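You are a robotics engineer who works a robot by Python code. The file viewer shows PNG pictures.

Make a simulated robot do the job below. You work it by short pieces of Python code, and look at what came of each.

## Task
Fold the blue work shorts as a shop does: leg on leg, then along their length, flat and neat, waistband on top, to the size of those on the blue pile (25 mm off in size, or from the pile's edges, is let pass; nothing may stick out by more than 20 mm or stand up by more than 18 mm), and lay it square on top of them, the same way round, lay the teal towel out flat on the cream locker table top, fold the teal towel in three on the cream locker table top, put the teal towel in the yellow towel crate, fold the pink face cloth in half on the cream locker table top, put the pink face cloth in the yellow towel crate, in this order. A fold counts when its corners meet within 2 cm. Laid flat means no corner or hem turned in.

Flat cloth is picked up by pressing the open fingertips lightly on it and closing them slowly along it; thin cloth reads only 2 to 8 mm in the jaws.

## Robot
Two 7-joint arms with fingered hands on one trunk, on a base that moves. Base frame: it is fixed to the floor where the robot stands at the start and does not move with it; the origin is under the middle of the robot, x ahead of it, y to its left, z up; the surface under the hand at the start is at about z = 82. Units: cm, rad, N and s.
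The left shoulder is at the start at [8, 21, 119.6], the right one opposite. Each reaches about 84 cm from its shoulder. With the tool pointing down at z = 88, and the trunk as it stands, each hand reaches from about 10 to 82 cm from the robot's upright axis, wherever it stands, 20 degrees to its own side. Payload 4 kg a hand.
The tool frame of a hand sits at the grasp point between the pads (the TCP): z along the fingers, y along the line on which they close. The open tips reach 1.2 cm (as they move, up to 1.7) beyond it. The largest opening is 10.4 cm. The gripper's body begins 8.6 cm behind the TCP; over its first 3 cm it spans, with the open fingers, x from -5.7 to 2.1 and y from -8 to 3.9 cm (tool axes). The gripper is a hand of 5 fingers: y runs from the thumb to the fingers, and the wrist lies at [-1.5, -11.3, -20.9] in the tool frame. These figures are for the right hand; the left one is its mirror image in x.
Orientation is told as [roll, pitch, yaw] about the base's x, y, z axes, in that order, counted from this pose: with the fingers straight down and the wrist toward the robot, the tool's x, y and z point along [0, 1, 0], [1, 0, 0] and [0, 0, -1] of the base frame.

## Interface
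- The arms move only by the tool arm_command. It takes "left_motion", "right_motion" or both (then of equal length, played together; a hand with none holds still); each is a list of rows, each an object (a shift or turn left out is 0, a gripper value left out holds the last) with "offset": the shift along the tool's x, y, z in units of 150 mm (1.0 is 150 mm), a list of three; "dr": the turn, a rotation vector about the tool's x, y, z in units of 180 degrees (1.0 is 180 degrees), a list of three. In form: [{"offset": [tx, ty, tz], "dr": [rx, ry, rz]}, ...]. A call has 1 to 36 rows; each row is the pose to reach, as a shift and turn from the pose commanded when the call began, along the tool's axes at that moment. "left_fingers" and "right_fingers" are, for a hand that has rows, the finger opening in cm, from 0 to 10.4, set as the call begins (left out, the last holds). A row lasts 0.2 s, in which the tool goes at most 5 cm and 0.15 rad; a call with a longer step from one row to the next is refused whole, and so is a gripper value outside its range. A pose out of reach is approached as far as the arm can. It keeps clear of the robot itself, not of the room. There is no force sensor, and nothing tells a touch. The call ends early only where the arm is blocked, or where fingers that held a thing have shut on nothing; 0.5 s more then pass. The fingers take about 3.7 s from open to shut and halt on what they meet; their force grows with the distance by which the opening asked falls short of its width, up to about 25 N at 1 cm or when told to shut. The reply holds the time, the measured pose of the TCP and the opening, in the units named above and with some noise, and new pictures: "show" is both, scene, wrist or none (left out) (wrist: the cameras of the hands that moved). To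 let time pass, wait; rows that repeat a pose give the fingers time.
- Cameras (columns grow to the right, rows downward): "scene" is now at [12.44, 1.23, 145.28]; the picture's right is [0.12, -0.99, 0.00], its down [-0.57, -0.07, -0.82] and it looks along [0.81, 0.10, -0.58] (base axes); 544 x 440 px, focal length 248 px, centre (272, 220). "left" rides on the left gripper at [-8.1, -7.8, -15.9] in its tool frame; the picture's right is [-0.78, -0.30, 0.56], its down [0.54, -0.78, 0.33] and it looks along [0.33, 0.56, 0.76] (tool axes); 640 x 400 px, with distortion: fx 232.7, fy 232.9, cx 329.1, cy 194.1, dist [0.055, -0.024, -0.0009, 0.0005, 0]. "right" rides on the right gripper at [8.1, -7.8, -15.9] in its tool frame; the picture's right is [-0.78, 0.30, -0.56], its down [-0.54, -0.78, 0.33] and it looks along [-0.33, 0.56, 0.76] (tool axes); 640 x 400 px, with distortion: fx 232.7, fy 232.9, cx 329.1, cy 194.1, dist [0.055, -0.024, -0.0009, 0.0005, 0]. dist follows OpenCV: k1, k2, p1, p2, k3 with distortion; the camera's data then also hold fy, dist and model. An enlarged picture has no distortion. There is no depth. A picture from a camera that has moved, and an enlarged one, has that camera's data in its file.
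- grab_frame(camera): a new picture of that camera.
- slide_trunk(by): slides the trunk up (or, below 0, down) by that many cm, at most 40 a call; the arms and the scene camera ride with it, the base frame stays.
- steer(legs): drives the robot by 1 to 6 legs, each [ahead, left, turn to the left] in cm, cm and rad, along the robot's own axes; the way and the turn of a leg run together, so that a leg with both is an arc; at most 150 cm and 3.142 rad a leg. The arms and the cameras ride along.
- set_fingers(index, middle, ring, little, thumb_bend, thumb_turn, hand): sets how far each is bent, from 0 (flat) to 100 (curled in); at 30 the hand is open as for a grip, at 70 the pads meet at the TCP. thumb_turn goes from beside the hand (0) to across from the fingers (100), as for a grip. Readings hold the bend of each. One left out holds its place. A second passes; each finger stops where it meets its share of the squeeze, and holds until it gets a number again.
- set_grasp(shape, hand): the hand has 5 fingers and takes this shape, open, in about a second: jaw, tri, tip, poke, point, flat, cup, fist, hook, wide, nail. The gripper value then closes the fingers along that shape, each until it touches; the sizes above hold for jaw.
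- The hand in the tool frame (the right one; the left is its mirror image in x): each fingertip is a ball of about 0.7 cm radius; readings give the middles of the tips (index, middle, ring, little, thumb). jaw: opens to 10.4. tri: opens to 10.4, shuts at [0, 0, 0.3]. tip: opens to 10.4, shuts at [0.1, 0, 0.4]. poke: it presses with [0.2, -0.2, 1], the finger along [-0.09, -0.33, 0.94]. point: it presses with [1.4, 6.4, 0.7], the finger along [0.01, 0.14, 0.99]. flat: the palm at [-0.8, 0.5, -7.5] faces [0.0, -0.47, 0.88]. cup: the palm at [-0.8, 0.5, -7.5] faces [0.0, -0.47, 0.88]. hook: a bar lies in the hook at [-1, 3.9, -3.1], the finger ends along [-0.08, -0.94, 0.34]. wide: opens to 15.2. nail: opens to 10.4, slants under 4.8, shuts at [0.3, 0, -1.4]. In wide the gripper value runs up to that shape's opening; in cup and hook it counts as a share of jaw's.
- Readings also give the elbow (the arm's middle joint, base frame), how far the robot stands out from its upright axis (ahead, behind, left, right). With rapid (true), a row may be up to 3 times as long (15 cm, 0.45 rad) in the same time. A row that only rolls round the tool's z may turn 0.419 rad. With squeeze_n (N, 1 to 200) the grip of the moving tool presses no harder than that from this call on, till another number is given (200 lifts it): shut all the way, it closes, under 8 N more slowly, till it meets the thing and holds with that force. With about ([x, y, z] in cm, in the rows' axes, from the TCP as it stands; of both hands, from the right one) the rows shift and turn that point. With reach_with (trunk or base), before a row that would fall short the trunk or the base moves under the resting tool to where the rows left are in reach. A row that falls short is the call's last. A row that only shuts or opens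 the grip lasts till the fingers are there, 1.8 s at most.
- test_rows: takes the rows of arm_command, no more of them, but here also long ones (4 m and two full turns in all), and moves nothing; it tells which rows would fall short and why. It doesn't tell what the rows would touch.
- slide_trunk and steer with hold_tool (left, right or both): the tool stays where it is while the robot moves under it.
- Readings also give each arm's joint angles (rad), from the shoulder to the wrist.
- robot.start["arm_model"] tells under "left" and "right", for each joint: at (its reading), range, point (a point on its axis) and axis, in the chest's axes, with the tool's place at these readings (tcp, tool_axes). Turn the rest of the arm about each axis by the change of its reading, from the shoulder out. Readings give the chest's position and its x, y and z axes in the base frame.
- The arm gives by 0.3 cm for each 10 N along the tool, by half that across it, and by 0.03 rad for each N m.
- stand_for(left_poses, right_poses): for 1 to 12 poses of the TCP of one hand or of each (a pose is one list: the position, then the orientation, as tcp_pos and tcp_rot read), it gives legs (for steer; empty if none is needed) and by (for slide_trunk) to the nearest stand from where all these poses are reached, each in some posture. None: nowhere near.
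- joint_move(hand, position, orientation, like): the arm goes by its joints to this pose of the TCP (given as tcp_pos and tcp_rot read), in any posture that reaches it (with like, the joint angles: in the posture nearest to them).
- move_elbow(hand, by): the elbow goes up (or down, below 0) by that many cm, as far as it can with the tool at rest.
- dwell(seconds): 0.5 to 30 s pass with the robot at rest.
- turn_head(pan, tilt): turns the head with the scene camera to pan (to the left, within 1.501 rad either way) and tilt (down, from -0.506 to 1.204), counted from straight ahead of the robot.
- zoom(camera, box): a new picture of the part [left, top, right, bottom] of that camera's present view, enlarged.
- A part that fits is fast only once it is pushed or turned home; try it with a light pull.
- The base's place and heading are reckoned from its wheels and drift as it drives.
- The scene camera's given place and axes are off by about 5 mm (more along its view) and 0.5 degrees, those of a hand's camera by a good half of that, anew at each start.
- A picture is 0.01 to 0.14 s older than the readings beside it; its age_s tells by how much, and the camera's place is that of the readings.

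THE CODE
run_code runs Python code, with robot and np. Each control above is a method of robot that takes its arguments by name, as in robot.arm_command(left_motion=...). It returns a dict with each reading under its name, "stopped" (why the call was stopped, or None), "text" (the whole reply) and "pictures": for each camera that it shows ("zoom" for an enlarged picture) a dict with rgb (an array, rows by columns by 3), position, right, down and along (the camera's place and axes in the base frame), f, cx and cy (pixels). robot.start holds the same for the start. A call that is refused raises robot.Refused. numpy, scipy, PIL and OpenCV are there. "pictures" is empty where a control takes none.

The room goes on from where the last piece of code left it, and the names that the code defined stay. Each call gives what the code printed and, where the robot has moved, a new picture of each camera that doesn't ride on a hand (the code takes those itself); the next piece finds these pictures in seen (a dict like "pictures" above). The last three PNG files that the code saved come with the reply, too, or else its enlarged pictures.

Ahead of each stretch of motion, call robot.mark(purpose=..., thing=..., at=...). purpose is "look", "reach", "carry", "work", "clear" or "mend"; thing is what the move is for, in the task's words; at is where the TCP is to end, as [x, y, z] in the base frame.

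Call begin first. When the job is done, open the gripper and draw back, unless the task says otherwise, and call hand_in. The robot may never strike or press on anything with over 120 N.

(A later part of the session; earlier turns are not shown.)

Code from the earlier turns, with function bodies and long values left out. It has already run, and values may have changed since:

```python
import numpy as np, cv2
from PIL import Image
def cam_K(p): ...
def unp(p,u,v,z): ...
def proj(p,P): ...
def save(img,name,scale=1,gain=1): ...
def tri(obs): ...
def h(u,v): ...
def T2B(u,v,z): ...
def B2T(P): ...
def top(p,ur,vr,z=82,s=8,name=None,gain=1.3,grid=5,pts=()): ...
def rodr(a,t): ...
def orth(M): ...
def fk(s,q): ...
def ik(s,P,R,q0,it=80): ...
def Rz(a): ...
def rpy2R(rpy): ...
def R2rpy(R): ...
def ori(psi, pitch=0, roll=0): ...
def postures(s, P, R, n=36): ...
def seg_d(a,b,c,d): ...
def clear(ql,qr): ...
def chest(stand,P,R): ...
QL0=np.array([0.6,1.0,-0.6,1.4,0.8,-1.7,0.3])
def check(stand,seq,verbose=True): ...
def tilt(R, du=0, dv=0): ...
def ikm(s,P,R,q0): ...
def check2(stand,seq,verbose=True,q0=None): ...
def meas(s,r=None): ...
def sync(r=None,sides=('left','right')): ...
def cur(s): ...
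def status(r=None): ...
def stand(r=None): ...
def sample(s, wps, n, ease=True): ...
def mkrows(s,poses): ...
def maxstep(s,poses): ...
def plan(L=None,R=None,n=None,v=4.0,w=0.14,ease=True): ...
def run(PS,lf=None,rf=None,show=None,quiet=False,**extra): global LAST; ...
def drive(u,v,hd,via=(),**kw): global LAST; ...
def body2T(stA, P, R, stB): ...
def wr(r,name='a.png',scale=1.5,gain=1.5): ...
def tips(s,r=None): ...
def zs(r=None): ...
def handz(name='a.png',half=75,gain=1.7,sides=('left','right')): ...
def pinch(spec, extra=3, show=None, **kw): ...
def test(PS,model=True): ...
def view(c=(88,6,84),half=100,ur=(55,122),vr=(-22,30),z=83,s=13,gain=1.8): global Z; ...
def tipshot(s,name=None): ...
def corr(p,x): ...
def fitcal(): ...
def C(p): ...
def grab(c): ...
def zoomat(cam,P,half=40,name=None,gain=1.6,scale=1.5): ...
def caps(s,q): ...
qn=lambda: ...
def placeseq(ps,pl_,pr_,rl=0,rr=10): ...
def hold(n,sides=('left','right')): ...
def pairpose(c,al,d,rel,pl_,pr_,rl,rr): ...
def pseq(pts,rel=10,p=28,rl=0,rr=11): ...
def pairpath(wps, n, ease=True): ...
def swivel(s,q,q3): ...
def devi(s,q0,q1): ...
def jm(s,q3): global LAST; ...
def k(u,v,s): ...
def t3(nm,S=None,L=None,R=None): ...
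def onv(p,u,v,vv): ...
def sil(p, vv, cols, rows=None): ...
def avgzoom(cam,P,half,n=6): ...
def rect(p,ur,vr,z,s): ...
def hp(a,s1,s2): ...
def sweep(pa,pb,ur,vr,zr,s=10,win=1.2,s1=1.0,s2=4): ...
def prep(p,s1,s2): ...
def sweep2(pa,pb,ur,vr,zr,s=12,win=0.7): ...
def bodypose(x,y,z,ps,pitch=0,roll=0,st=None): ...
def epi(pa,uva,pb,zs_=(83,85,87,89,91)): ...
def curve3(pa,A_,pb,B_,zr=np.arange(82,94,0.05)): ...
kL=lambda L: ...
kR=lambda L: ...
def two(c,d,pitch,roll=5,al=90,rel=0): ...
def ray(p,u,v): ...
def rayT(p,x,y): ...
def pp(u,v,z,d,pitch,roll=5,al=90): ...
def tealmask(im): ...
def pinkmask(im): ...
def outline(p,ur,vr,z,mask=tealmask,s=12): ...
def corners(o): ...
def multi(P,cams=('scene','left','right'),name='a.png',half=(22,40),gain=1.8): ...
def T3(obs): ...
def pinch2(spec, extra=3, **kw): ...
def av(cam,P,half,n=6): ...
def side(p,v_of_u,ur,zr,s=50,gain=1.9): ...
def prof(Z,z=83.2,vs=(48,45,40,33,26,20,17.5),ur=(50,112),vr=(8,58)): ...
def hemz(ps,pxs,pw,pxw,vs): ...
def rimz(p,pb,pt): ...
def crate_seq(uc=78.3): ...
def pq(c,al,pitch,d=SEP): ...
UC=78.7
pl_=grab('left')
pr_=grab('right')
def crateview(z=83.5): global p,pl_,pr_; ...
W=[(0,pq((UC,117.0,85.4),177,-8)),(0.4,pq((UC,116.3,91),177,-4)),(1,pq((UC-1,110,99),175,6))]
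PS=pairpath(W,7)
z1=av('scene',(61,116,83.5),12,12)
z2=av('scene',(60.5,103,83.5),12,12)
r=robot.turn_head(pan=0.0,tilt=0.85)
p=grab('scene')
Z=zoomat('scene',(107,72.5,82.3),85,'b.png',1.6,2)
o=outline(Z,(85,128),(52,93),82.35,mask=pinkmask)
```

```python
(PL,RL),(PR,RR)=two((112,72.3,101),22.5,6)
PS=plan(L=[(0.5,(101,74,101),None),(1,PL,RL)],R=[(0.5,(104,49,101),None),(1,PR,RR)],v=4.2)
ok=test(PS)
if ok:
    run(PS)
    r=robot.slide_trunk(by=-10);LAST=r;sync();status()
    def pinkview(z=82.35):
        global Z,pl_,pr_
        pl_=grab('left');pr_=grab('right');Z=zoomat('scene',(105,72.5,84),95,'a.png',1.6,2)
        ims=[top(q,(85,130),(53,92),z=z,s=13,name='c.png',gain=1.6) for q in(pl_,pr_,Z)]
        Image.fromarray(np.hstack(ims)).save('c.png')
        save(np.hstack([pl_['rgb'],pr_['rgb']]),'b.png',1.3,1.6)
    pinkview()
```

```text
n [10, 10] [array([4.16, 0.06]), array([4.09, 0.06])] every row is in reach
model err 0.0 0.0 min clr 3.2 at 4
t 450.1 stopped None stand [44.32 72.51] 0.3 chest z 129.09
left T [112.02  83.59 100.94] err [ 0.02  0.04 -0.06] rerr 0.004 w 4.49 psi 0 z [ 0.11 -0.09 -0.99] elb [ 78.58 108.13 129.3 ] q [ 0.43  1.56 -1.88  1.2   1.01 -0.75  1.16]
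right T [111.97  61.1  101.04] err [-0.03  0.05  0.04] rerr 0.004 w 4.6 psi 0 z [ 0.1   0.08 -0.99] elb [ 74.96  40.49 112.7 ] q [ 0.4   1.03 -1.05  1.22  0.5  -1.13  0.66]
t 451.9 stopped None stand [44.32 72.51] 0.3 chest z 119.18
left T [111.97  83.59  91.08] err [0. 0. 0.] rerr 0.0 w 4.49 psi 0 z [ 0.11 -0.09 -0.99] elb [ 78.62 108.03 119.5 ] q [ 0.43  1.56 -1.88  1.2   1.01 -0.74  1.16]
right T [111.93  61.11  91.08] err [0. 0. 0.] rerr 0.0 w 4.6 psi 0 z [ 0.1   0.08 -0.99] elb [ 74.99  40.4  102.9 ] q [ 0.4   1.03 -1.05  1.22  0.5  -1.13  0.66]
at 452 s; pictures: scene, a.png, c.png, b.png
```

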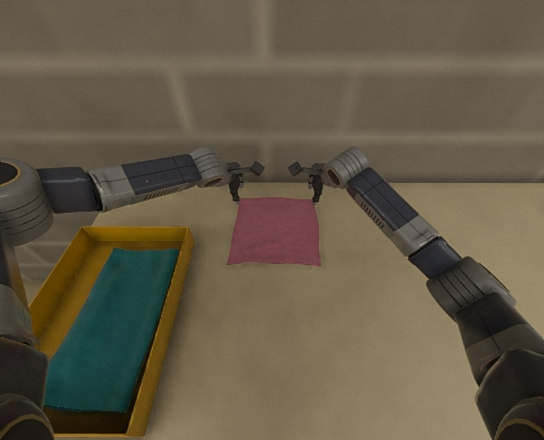

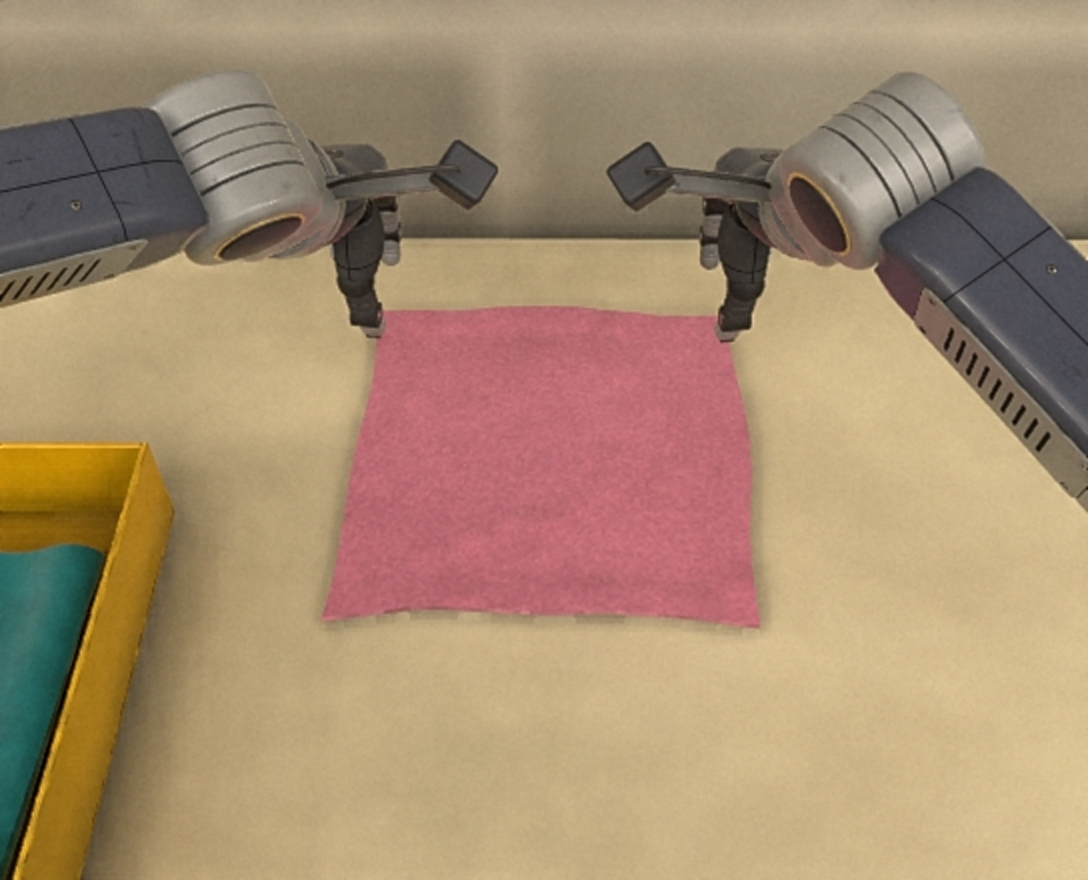

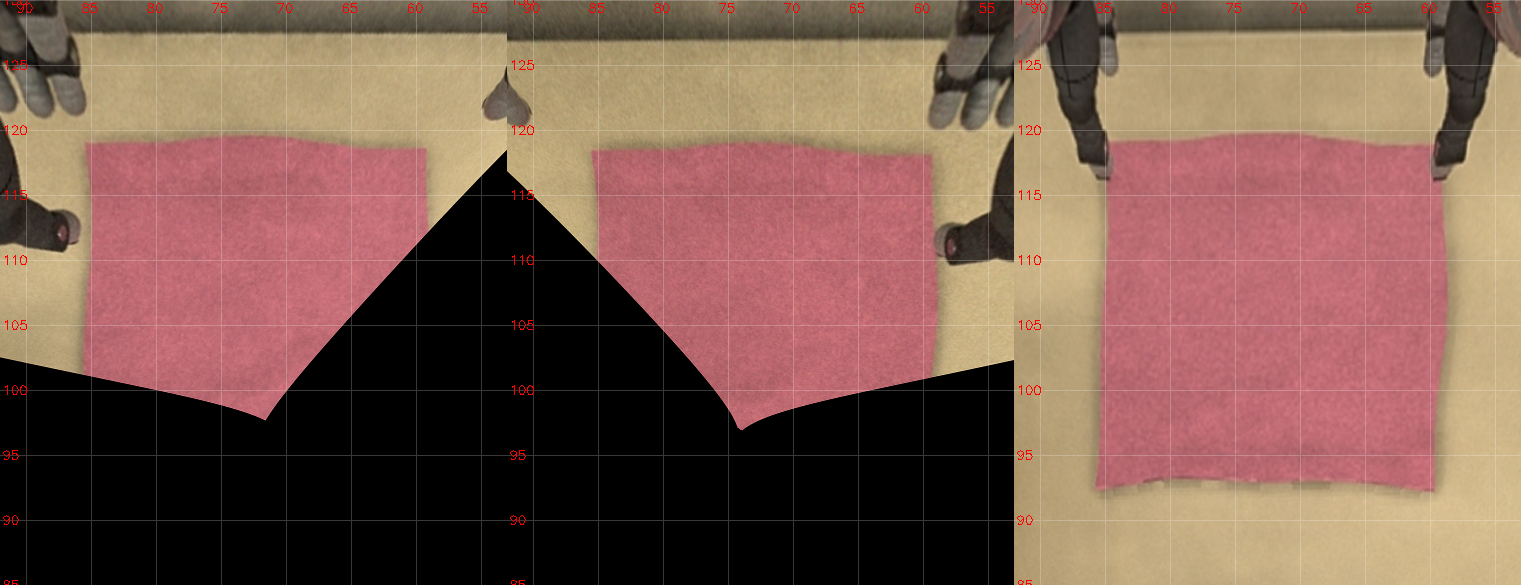

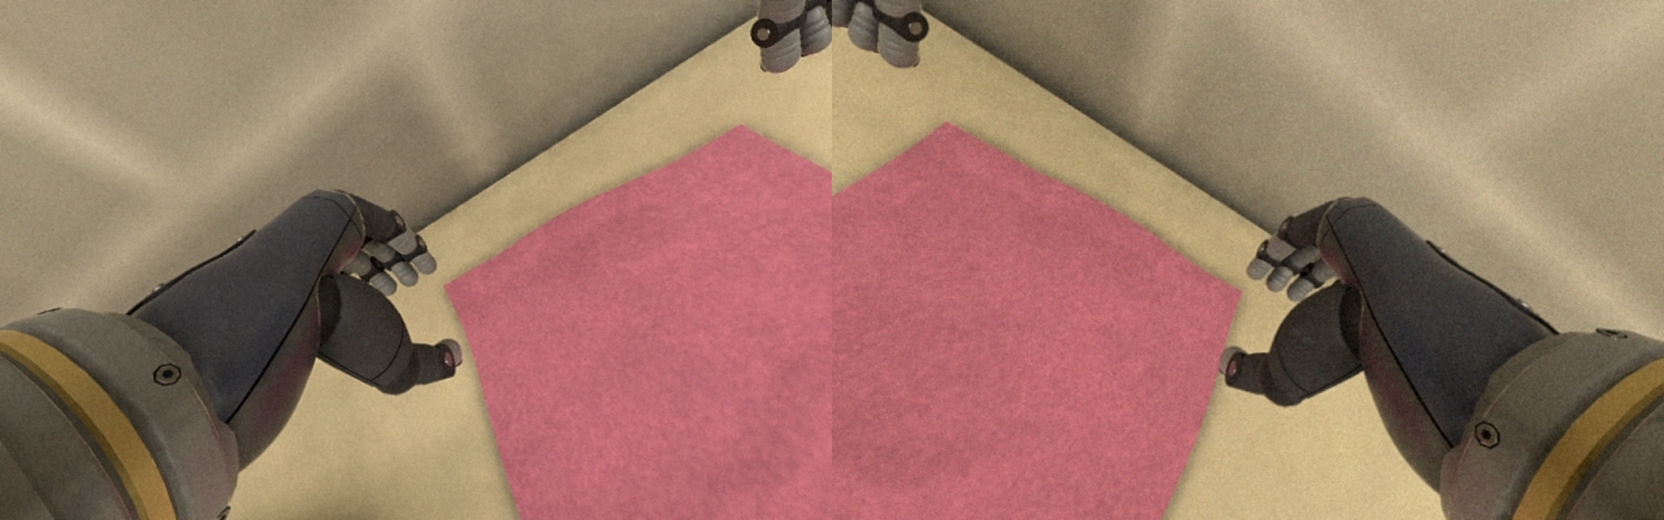

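```python
def pv(c,al,pitch,d=21.0,roll=5): return [c[0],c[1],c[2],al,d,0,pitch,pitch,-roll,roll]
VC=72.3
W=[(0,pv((112,72.35,91.08),90,6,22.5)),(0.15,pv((118.7,VC,83.2),89,2)),(0.35,pv((114,VC,91),89,14)),(0.6,pv((106,VC,94.5),89.3,26)),(0.8,pv((98,VC,90),89.5,36)),(1,pv((93.5,VC,85),89.5,40))]
PS=pairpath(W,24,ease=False);test(PS)
check2(stand(),list(zip(PS['left'],PS['right']))[2::3],True,qn())
am=robot.start['arm_model']['left'];print({k_:(v_ if k_!='joints' else [j['range'] for j in v_]) for k_,v_ in am.items() if k_ in('range','joints')} or am.keys())
```

```text
n [24, 24] [array([4.59, 0.06]), array([4.52, 0.06])] every row is in reach
model err 0.0 0.0 min clr 1.9 at 17
0.0 0.0 clr 2.0 [ 0.11  1.35 -1.81  0.48  1.4  -0.61  0.57] [ 0.11  1.13 -1.    0.55  0.64 -0.81  0.5 ] elz 113 106
0.0 0.0 clr 1.9 [ 0.24  1.45 -1.94  0.79  1.2  -0.57  0.91] [ 0.24  1.08 -1.05  0.84  0.53 -0.88  0.63] elz 116 104
0.0 0.0 clr 1.9 [ 0.4   1.58 -2.01  1.21  0.75 -0.62  1.45] [ 0.41  0.99 -1.11  1.24  0.33 -0.98  0.79] elz 121 102
0.0 0.0 clr 2.0 [ 0.51  1.6  -1.98  1.48  0.45 -0.76  1.69] [ 0.53  0.89 -1.17  1.51  0.17 -1.04  0.86] elz 121 100
0.0 0.0 clr 2.0 [ 0.61  1.54 -1.99  1.71  0.18 -0.93  1.85] [ 0.66  0.74 -1.26  1.73 -0.02 -1.04  0.9 ] elz 119 97
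0.0 0.0 clr 1.9 [ 0.67  1.37 -2.11  1.86 -0.2  -1.14  1.99] [ 0.99  0.42 -1.53  1.87 -0.36 -0.87  0.89] elz 114 92
0.0 0.0 clr 2.0 [ 0.71  1.23 -2.26  1.88 -0.46 -1.27  2.08] [ 1.52  0.34 -2.09  1.89 -0.67 -0.71  1.07] elz 111 91
0.0 0.0 clr 2.0 [ 0.72  1.13 -2.37  1.84 -0.61 -1.35  2.15] [ 1.7   0.41 -2.38  1.85 -0.95 -0.68  1.38] elz 108 92
{'range': [[-1.8675, 1.8675], [-1.15192, 2.16421], [-2.56563, 2.56563], [0.03491, 2.56563], [-2.86234, 2.86234], [-2.00713, 2.00713], [-3.00197, 3.00197]]}
at 452 s; pictures: scene
```

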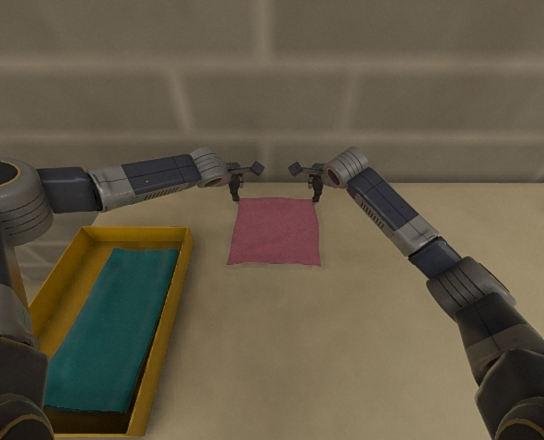

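```python
GL=np.array([118.8,82.8,83.2]);GR=np.array([118.35,61.8,83.2])
robot.mark(purpose='reach',thing='pink face cloth',at=T2B(*GL).tolist())
PS=plan(L=[(0.6,GL+[-0.6,0,2.8],ori(0,2,-5)),(1,GL,ori(0,2,-5))],R=[(0.6,GR+[-0.6,0,2.8],ori(0,2,5)),(1,GR,ori(0,2,5))],n=7)
run(PS)
print(tips('left'),tips('right'))
handz(half=60)
Z=zoomat('scene',(112,72.5,84),60,'b.png',1.6,2)
```

```text
t 453.7 stopped None stand [44.31 72.5 ] 0.3 chest z 119.06
left T [118.75  82.79  83.42] err [-0.05 -0.01  0.22] rerr 0.006 w 4.51 psi 0 z [ 0.03 -0.08 -1.  ] elb [ 81.14  99.16 113.  ] q [ 0.12  1.35 -1.8   0.51  1.35 -0.63  0.62]
right T [118.41  61.86  83.55] err [0.06 0.06 0.35] rerr 0.005 w 4.67 psi 0 z [ 0.04  0.09 -1.  ] elb [ 78.47  46.73 104.9 ] q [ 0.13  1.12 -0.97  0.59  0.64 -0.83  0.46]
[[121.75  82.13  83.2 ]
 [121.68  83.94  83.01]
 [121.73  85.47  83.22]
 [121.94  87.1   84.32]
 [115.73  82.8   83.03]] [[121.39  62.47  83.32]
 [121.4   60.82  83.29]
 [121.44  59.16  83.4 ]
 [121.6   57.44  84.44]
 [115.33  61.86  83.13]]
at 454 s; pictures: scene, a.png, b.png
```

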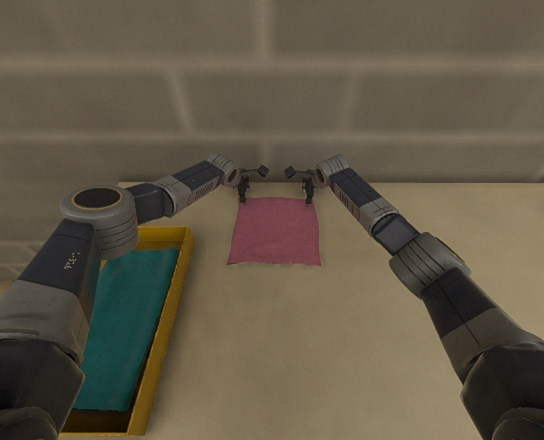

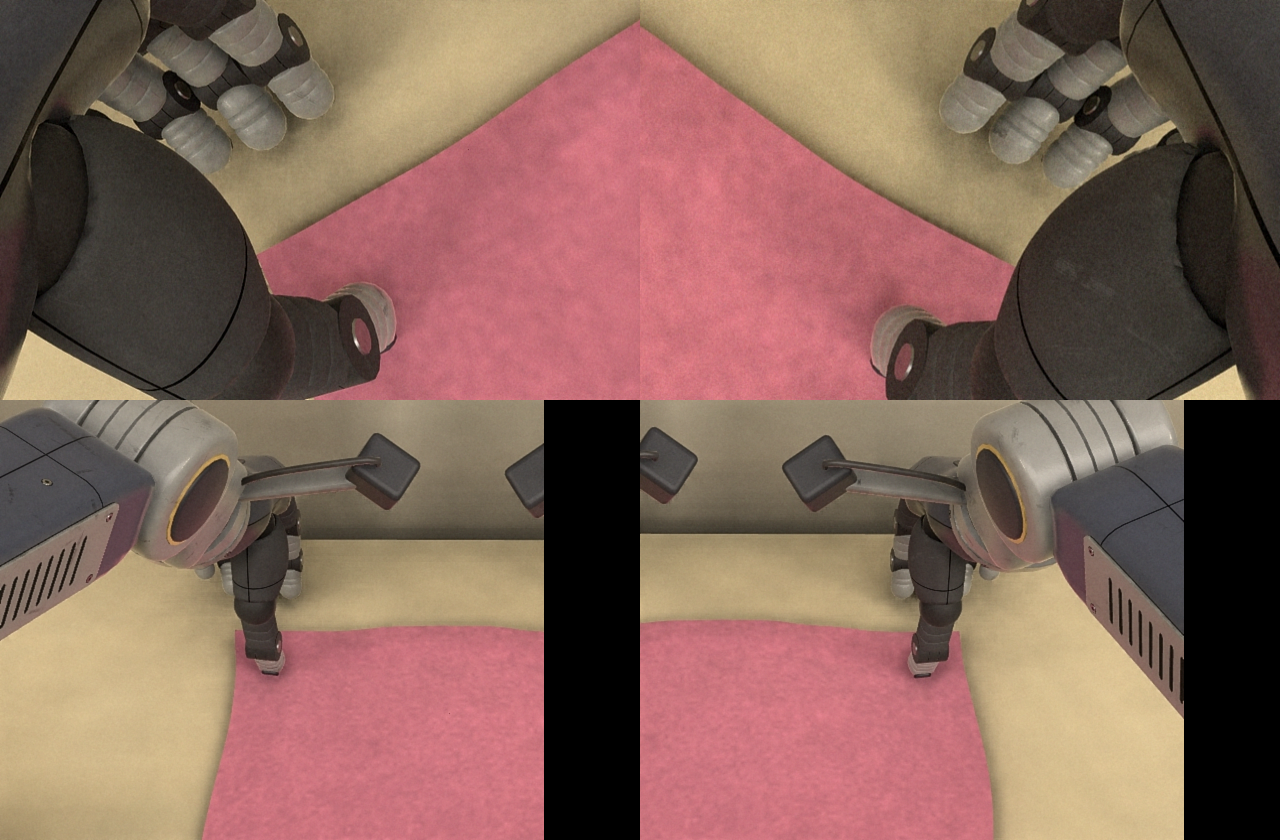

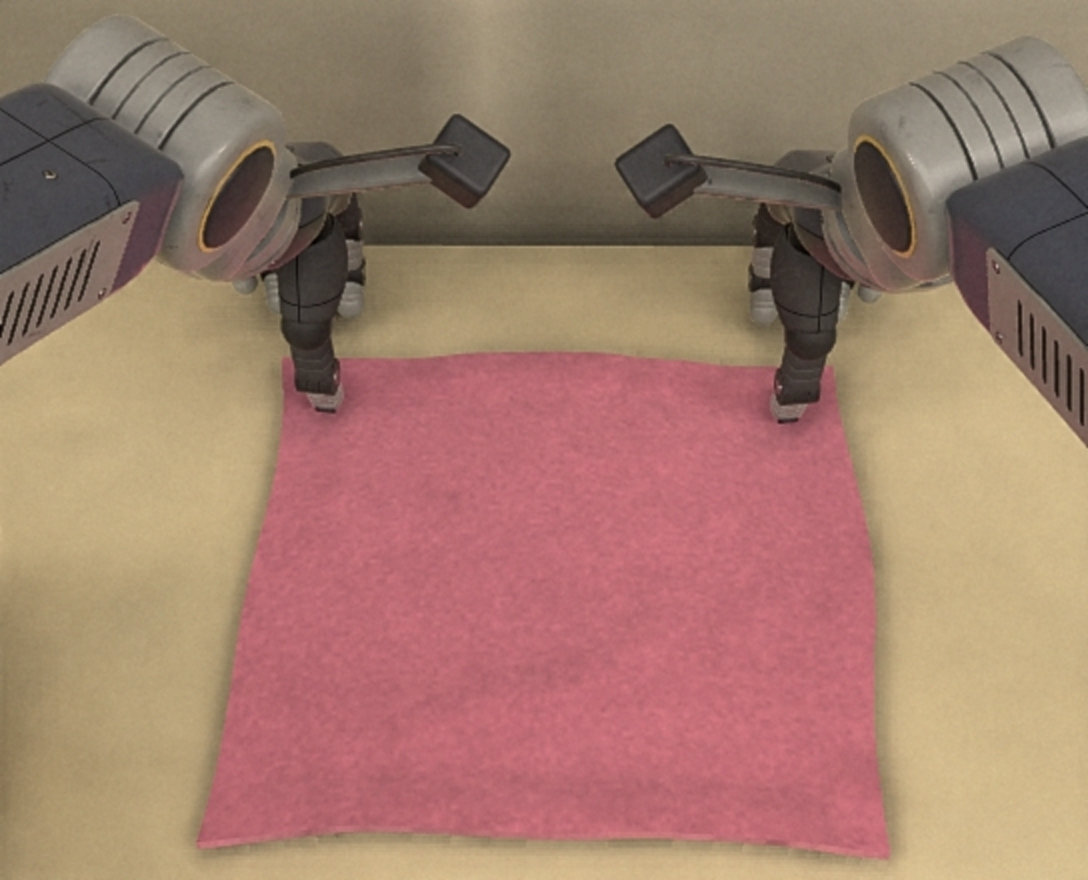

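```python
def pinch3(spec,extra=3):
    # side -> (shift, z, psi, pitch0, pitch1, roll)
    n=max(int(np.ceil(LAST[s+'_grip_width']/2.8/0.2)) for s in spec);PS={}
    for s,(d,z,ps,p0,p1,ro) in spec.items():
        P,R=cur(s);y=np.array([np.cos(np.radians(ps)),np.sin(np.radians(ps)),0]);ns=LAST[s+'_grip_width']/2.8/0.2
        PS[s]=[(np.r_[(P+y*d*min(1,(i+1)/ns))[:2],z],ori(ps,p0+(p1-p0)*min(1,(i+1)/3),ro)) for i in range(n+extra)]
    return run(PS,lf=0 if 'left' in spec else None,rf=0 if 'right' in spec else None,quiet=True)
robot.mark(purpose='work',thing='pink face cloth',at=T2B(94,72.3,85).tolist())
pinch3({'left':(-1.5,83.15,0,2,0.5,-5),'right':(-1.5,83.18,0,2,-0.5,5)})
status()
handz(half=60)
Z=zoomat('scene',(112,72.5,84),60,'b.png',1.6,2)
```

```text
t 456.6 stopped None stand [44.32 72.51] 0.3 chest z 119.04
left T [117.32  82.61  83.35] err [ 0.02 -0.19  0.2 ] rerr 0.006 w 0.0 psi 0 z [ 0.01 -0.09 -1.  ] elb [ 80.95 100.58 113.5 ] q [ 0.16  1.37 -1.83  0.62  1.31 -0.65  0.7 ]
right T [116.98  61.85  83.61] err [0.13 0.05 0.43] rerr 0.007 w 0.0 psi 0 z [-0.    0.09 -1.  ] elb [ 78.13  46.19 104.5 ] q [ 0.16  1.1  -0.97  0.66  0.63 -0.9   0.47]
at 457 s; pictures: scene, a.png, b.png
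```

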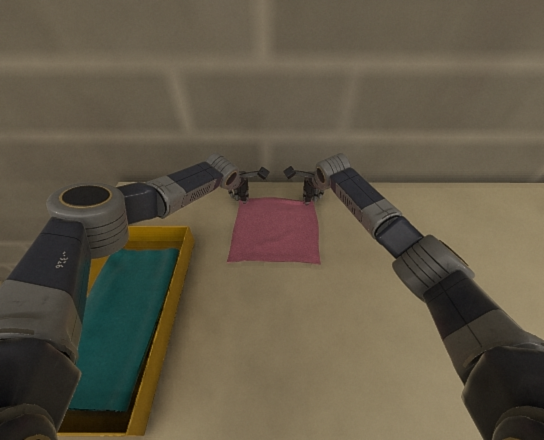

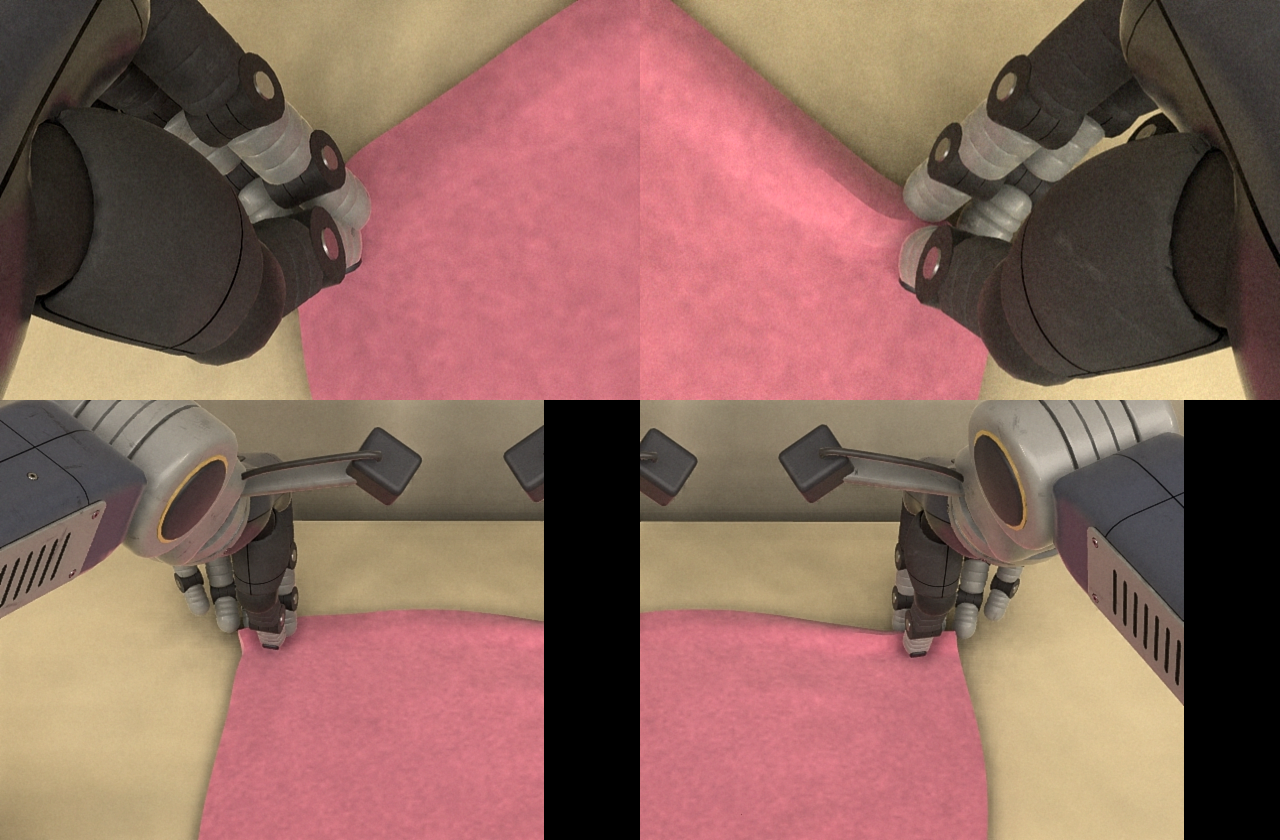

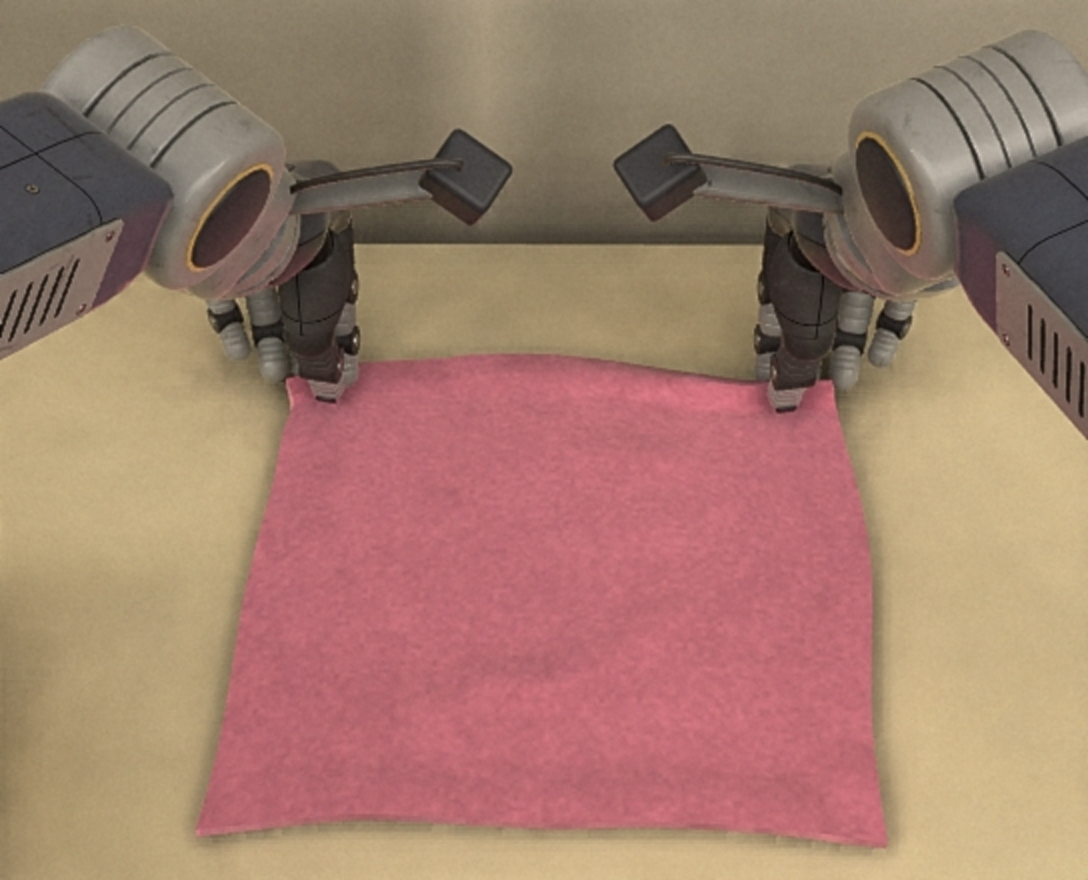

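```python
PL,RL=cur('left');PR,RR=cur('right')
PS=plan(L=[(1,PL+[-0.7,0,3.3],ori(0,4,-5))],R=[(1,PR+[-0.7,0,3.3],ori(0,4,5))],n=4)
run(PS)
print(LAST['left_fingertips'],LAST['right_fingertips'])
handz(half=60)
Z=zoomat('scene',(112,72.5,84),60,'b.png',1.6,2)
```

```text
t 457.9 stopped None stand [44.32 72.51] 0.3 chest z 119.09
left T [116.61  82.76  86.34] err [ 0.01 -0.04 -0.11] rerr 0.007 w 0.0 psi 0 z [ 0.06 -0.09 -0.99] elb [ 80.55 103.2  115.7 ] q [ 0.25  1.44 -1.86  0.82  1.18 -0.66  0.89]
right T [116.15  61.82  86.44] err [ 0.    0.02 -0.04] rerr 0.007 w 0.0 psi 0 z [ 0.07  0.09 -0.99] elb [ 76.92  43.63 103.7 ] q [ 0.26  1.07 -1.02  0.88  0.56 -0.95  0.58]
[[-0.59, -0.38, 0.28], [1.27, 0.15, 0.52], [2.67, -0.02, -0.04], [4.19, 0.09, -1.25], [0.14, -1.04, 0.21]] [[0.64, 0.1, 0.31], [-1.03, 0.33, 0.35], [-2.65, -0.06, 0.07], [-4.27, 0.2, -1.18], [0.0, -0.37, 0.14]]
at 458 s; pictures: scene, a.png, b.png
```

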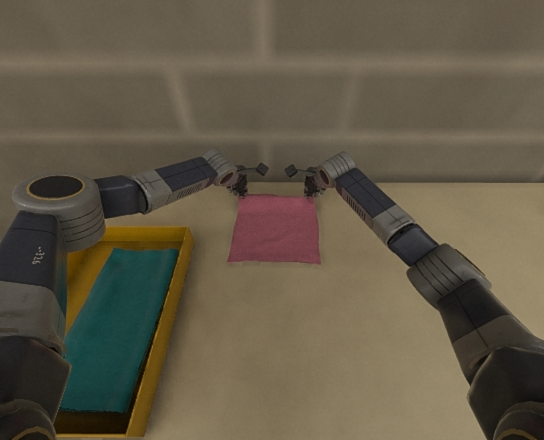

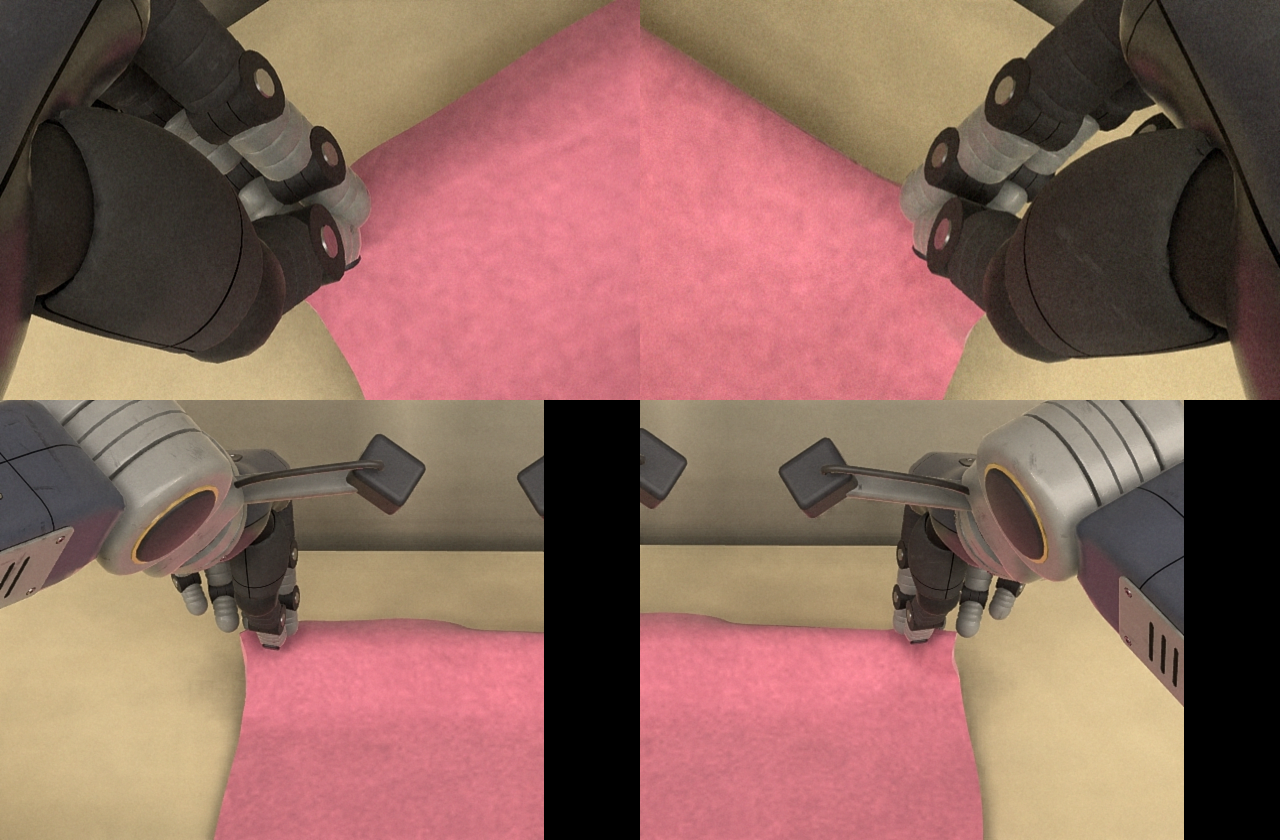

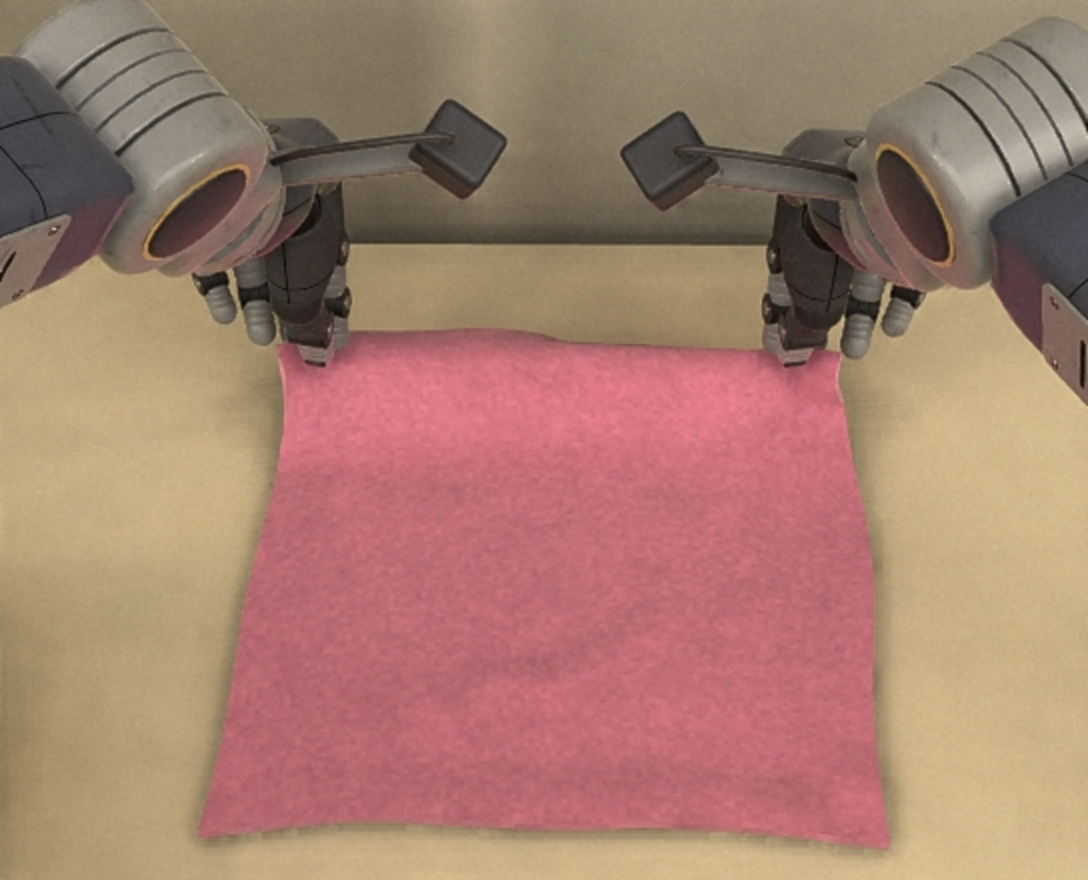

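```python
c0=(cur('left')[0]+cur('right')[0])/2
W=[(0,pv(c0,88.8,4)),(0.25,pv((112.5,VC,91.5),89,13,21.1)),(0.5,pv((106,VC+0.1,93.6),89.3,23,21.2)),(0.75,pv((100.5,VC+0.2,91),89.5,32,21.2)),(1,pv((97.3,VC+0.3,87.3),89.5,38,21.2))]
PS=pairpath(W,15);ok=test(PS)
if ok: run(PS)
def pinkview(z=82.5,c=(100,72.5,84),half=75):
    global Z,pl_,pr_
    pl_=grab('left');pr_=grab('right');Z=zoomat('scene',c,half,'a.png',1.6,2)
    ims=[top(q,(85,118),(54,91),z=z,s=14,name='c.png',gain=1.6) for q in(pl_,pr_,Z)]
    Image.fromarray(np.hstack(ims)).save('c.png')
    save(np.hstack([pl_['rgb'],pr_['rgb']]),'b.png',1.3,1.6)
pinkview()
```

```text
n [15, 15] [array([2.63, 0.06]), array([2.59, 0.06])] every row is in reach
model err 0.0 0.0 min clr 2.0 at 0
t 461.6 stopped None stand [44.32 72.51] 0.3 chest z 119.16
left T [97.39 83.29 87.25] err [ 0.    0.09 -0.05] rerr 0.005 w 0.0 psi -1 z [ 0.61 -0.09 -0.79] elb [ 71.05 114.36 108.  ] q [ 0.77  1.15 -2.2   1.84 -0.51 -1.19  2.  ]
right T [97.28 61.95 87.2 ] err [ 0.08 -0.05 -0.1 ] rerr 0.005 w 0.0 psi -1 z [ 0.62  0.08 -0.78] elb [50.82 42.4  90.6 ] q [ 1.55  0.28 -2.07  1.85 -0.67 -0.64  1.03]
at 462 s; pictures: scene, a.png, c.png, b.png
```

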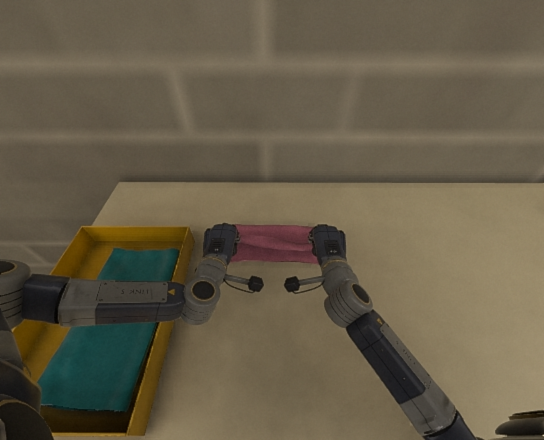

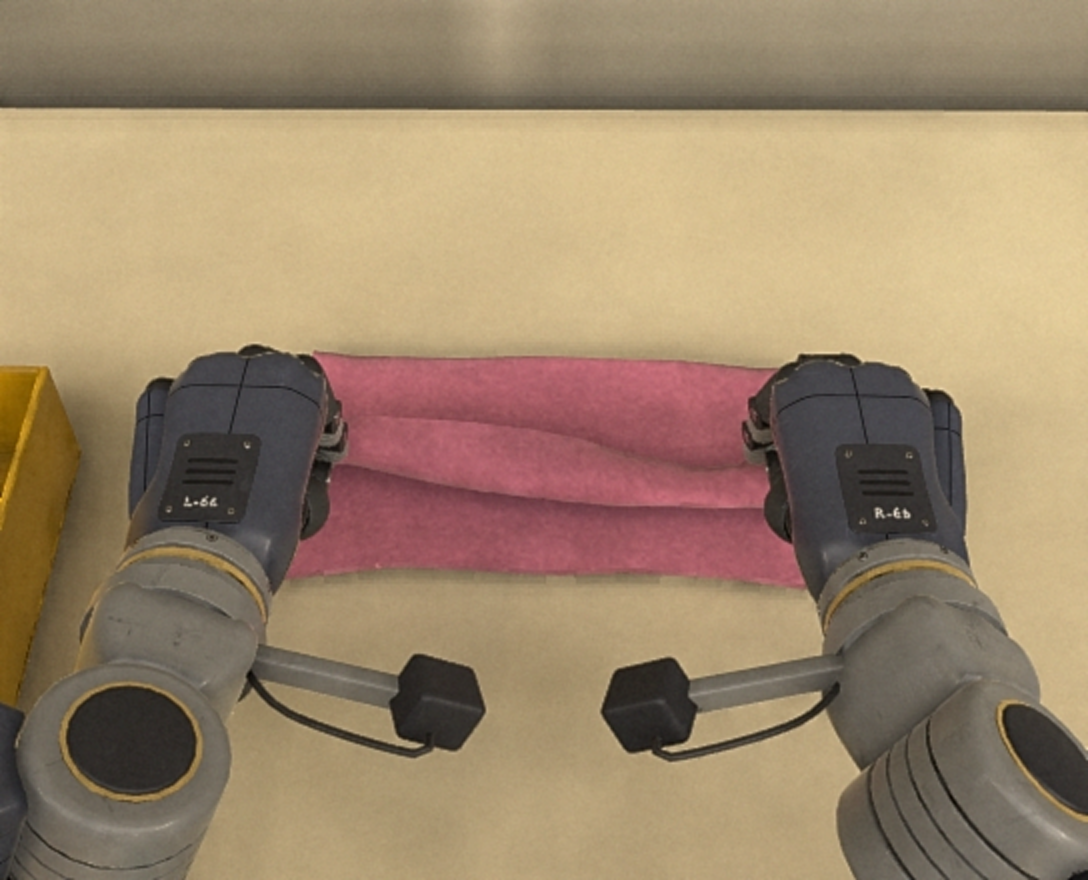

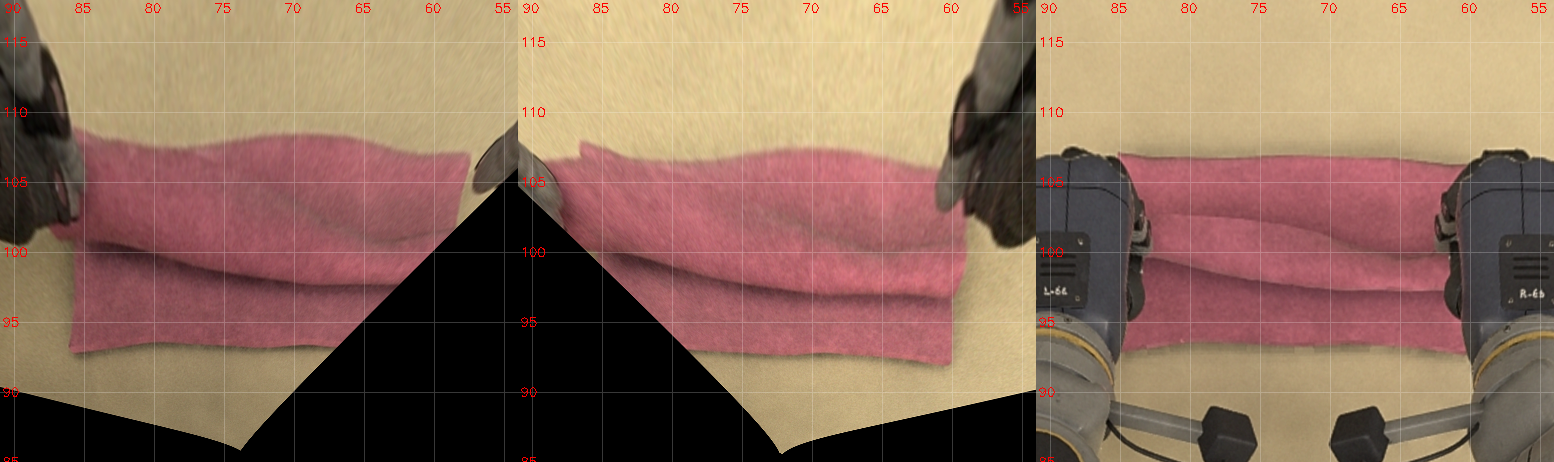

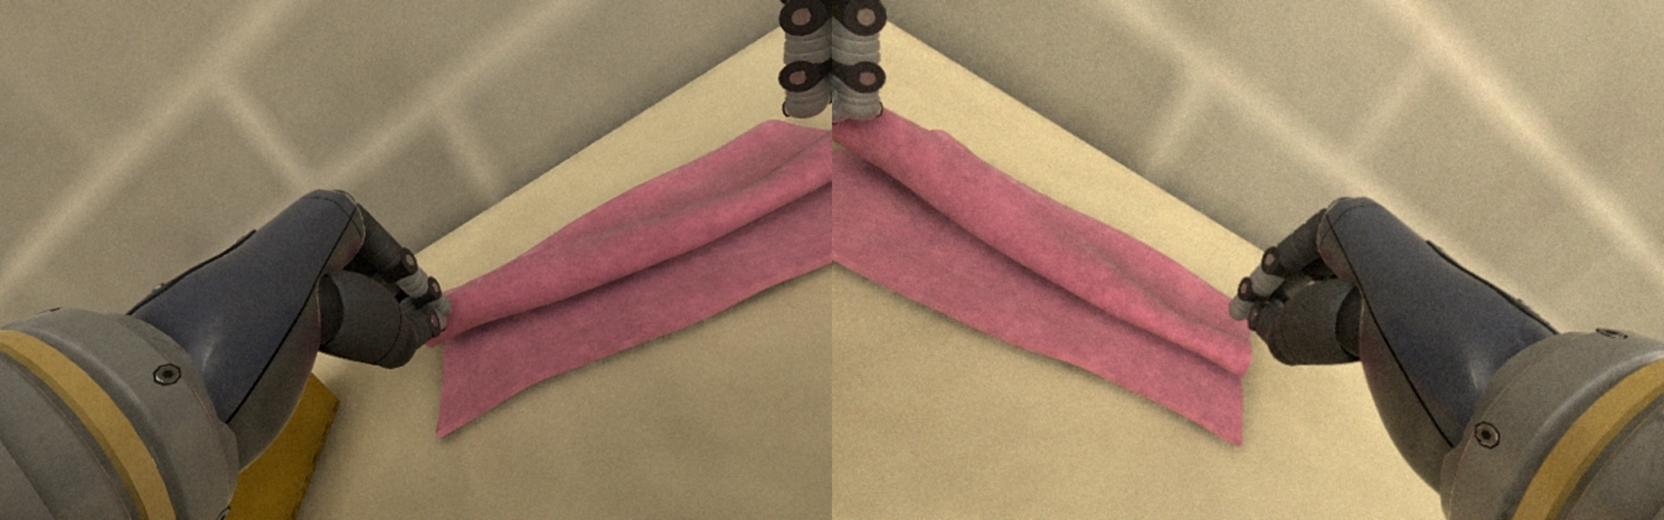

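```python
print(LAST['left_fingertips'],LAST['right_fingertips'])
a=av('right',(98,62,84),70,4)['rgb'];b=av('left',(99,62,84),55,4)['rgb'];c=av('left',(98,84,85),70,4)['rgb'];d=av('right',(99,83,85),55,4)['rgb']
r_=lambda x:cv2.resize(x,(760,475))
save(np.vstack([np.hstack([r_(c),r_(a)]),np.hstack([r_(d),r_(b)])]),'b.png',1,1.7)
Z=av('scene',(100,72,84),48,8);save(Z['rgb'],'a.png',2.2,1.7)
```

```text
[[-0.56, -0.22, 0.21], [1.27, 0.15, 0.52], [2.67, -0.02, -0.04], [4.19, 0.09, -1.25], [0.18, -0.86, 0.14]] [[0.72, 0.0, 0.3], [-0.78, 0.65, 0.62], [-2.72, -0.02, 0.16], [-4.27, 0.2, -1.18], [-0.19, 0.1, -0.03]]
at 462 s; pictures: b.png, a.png
```

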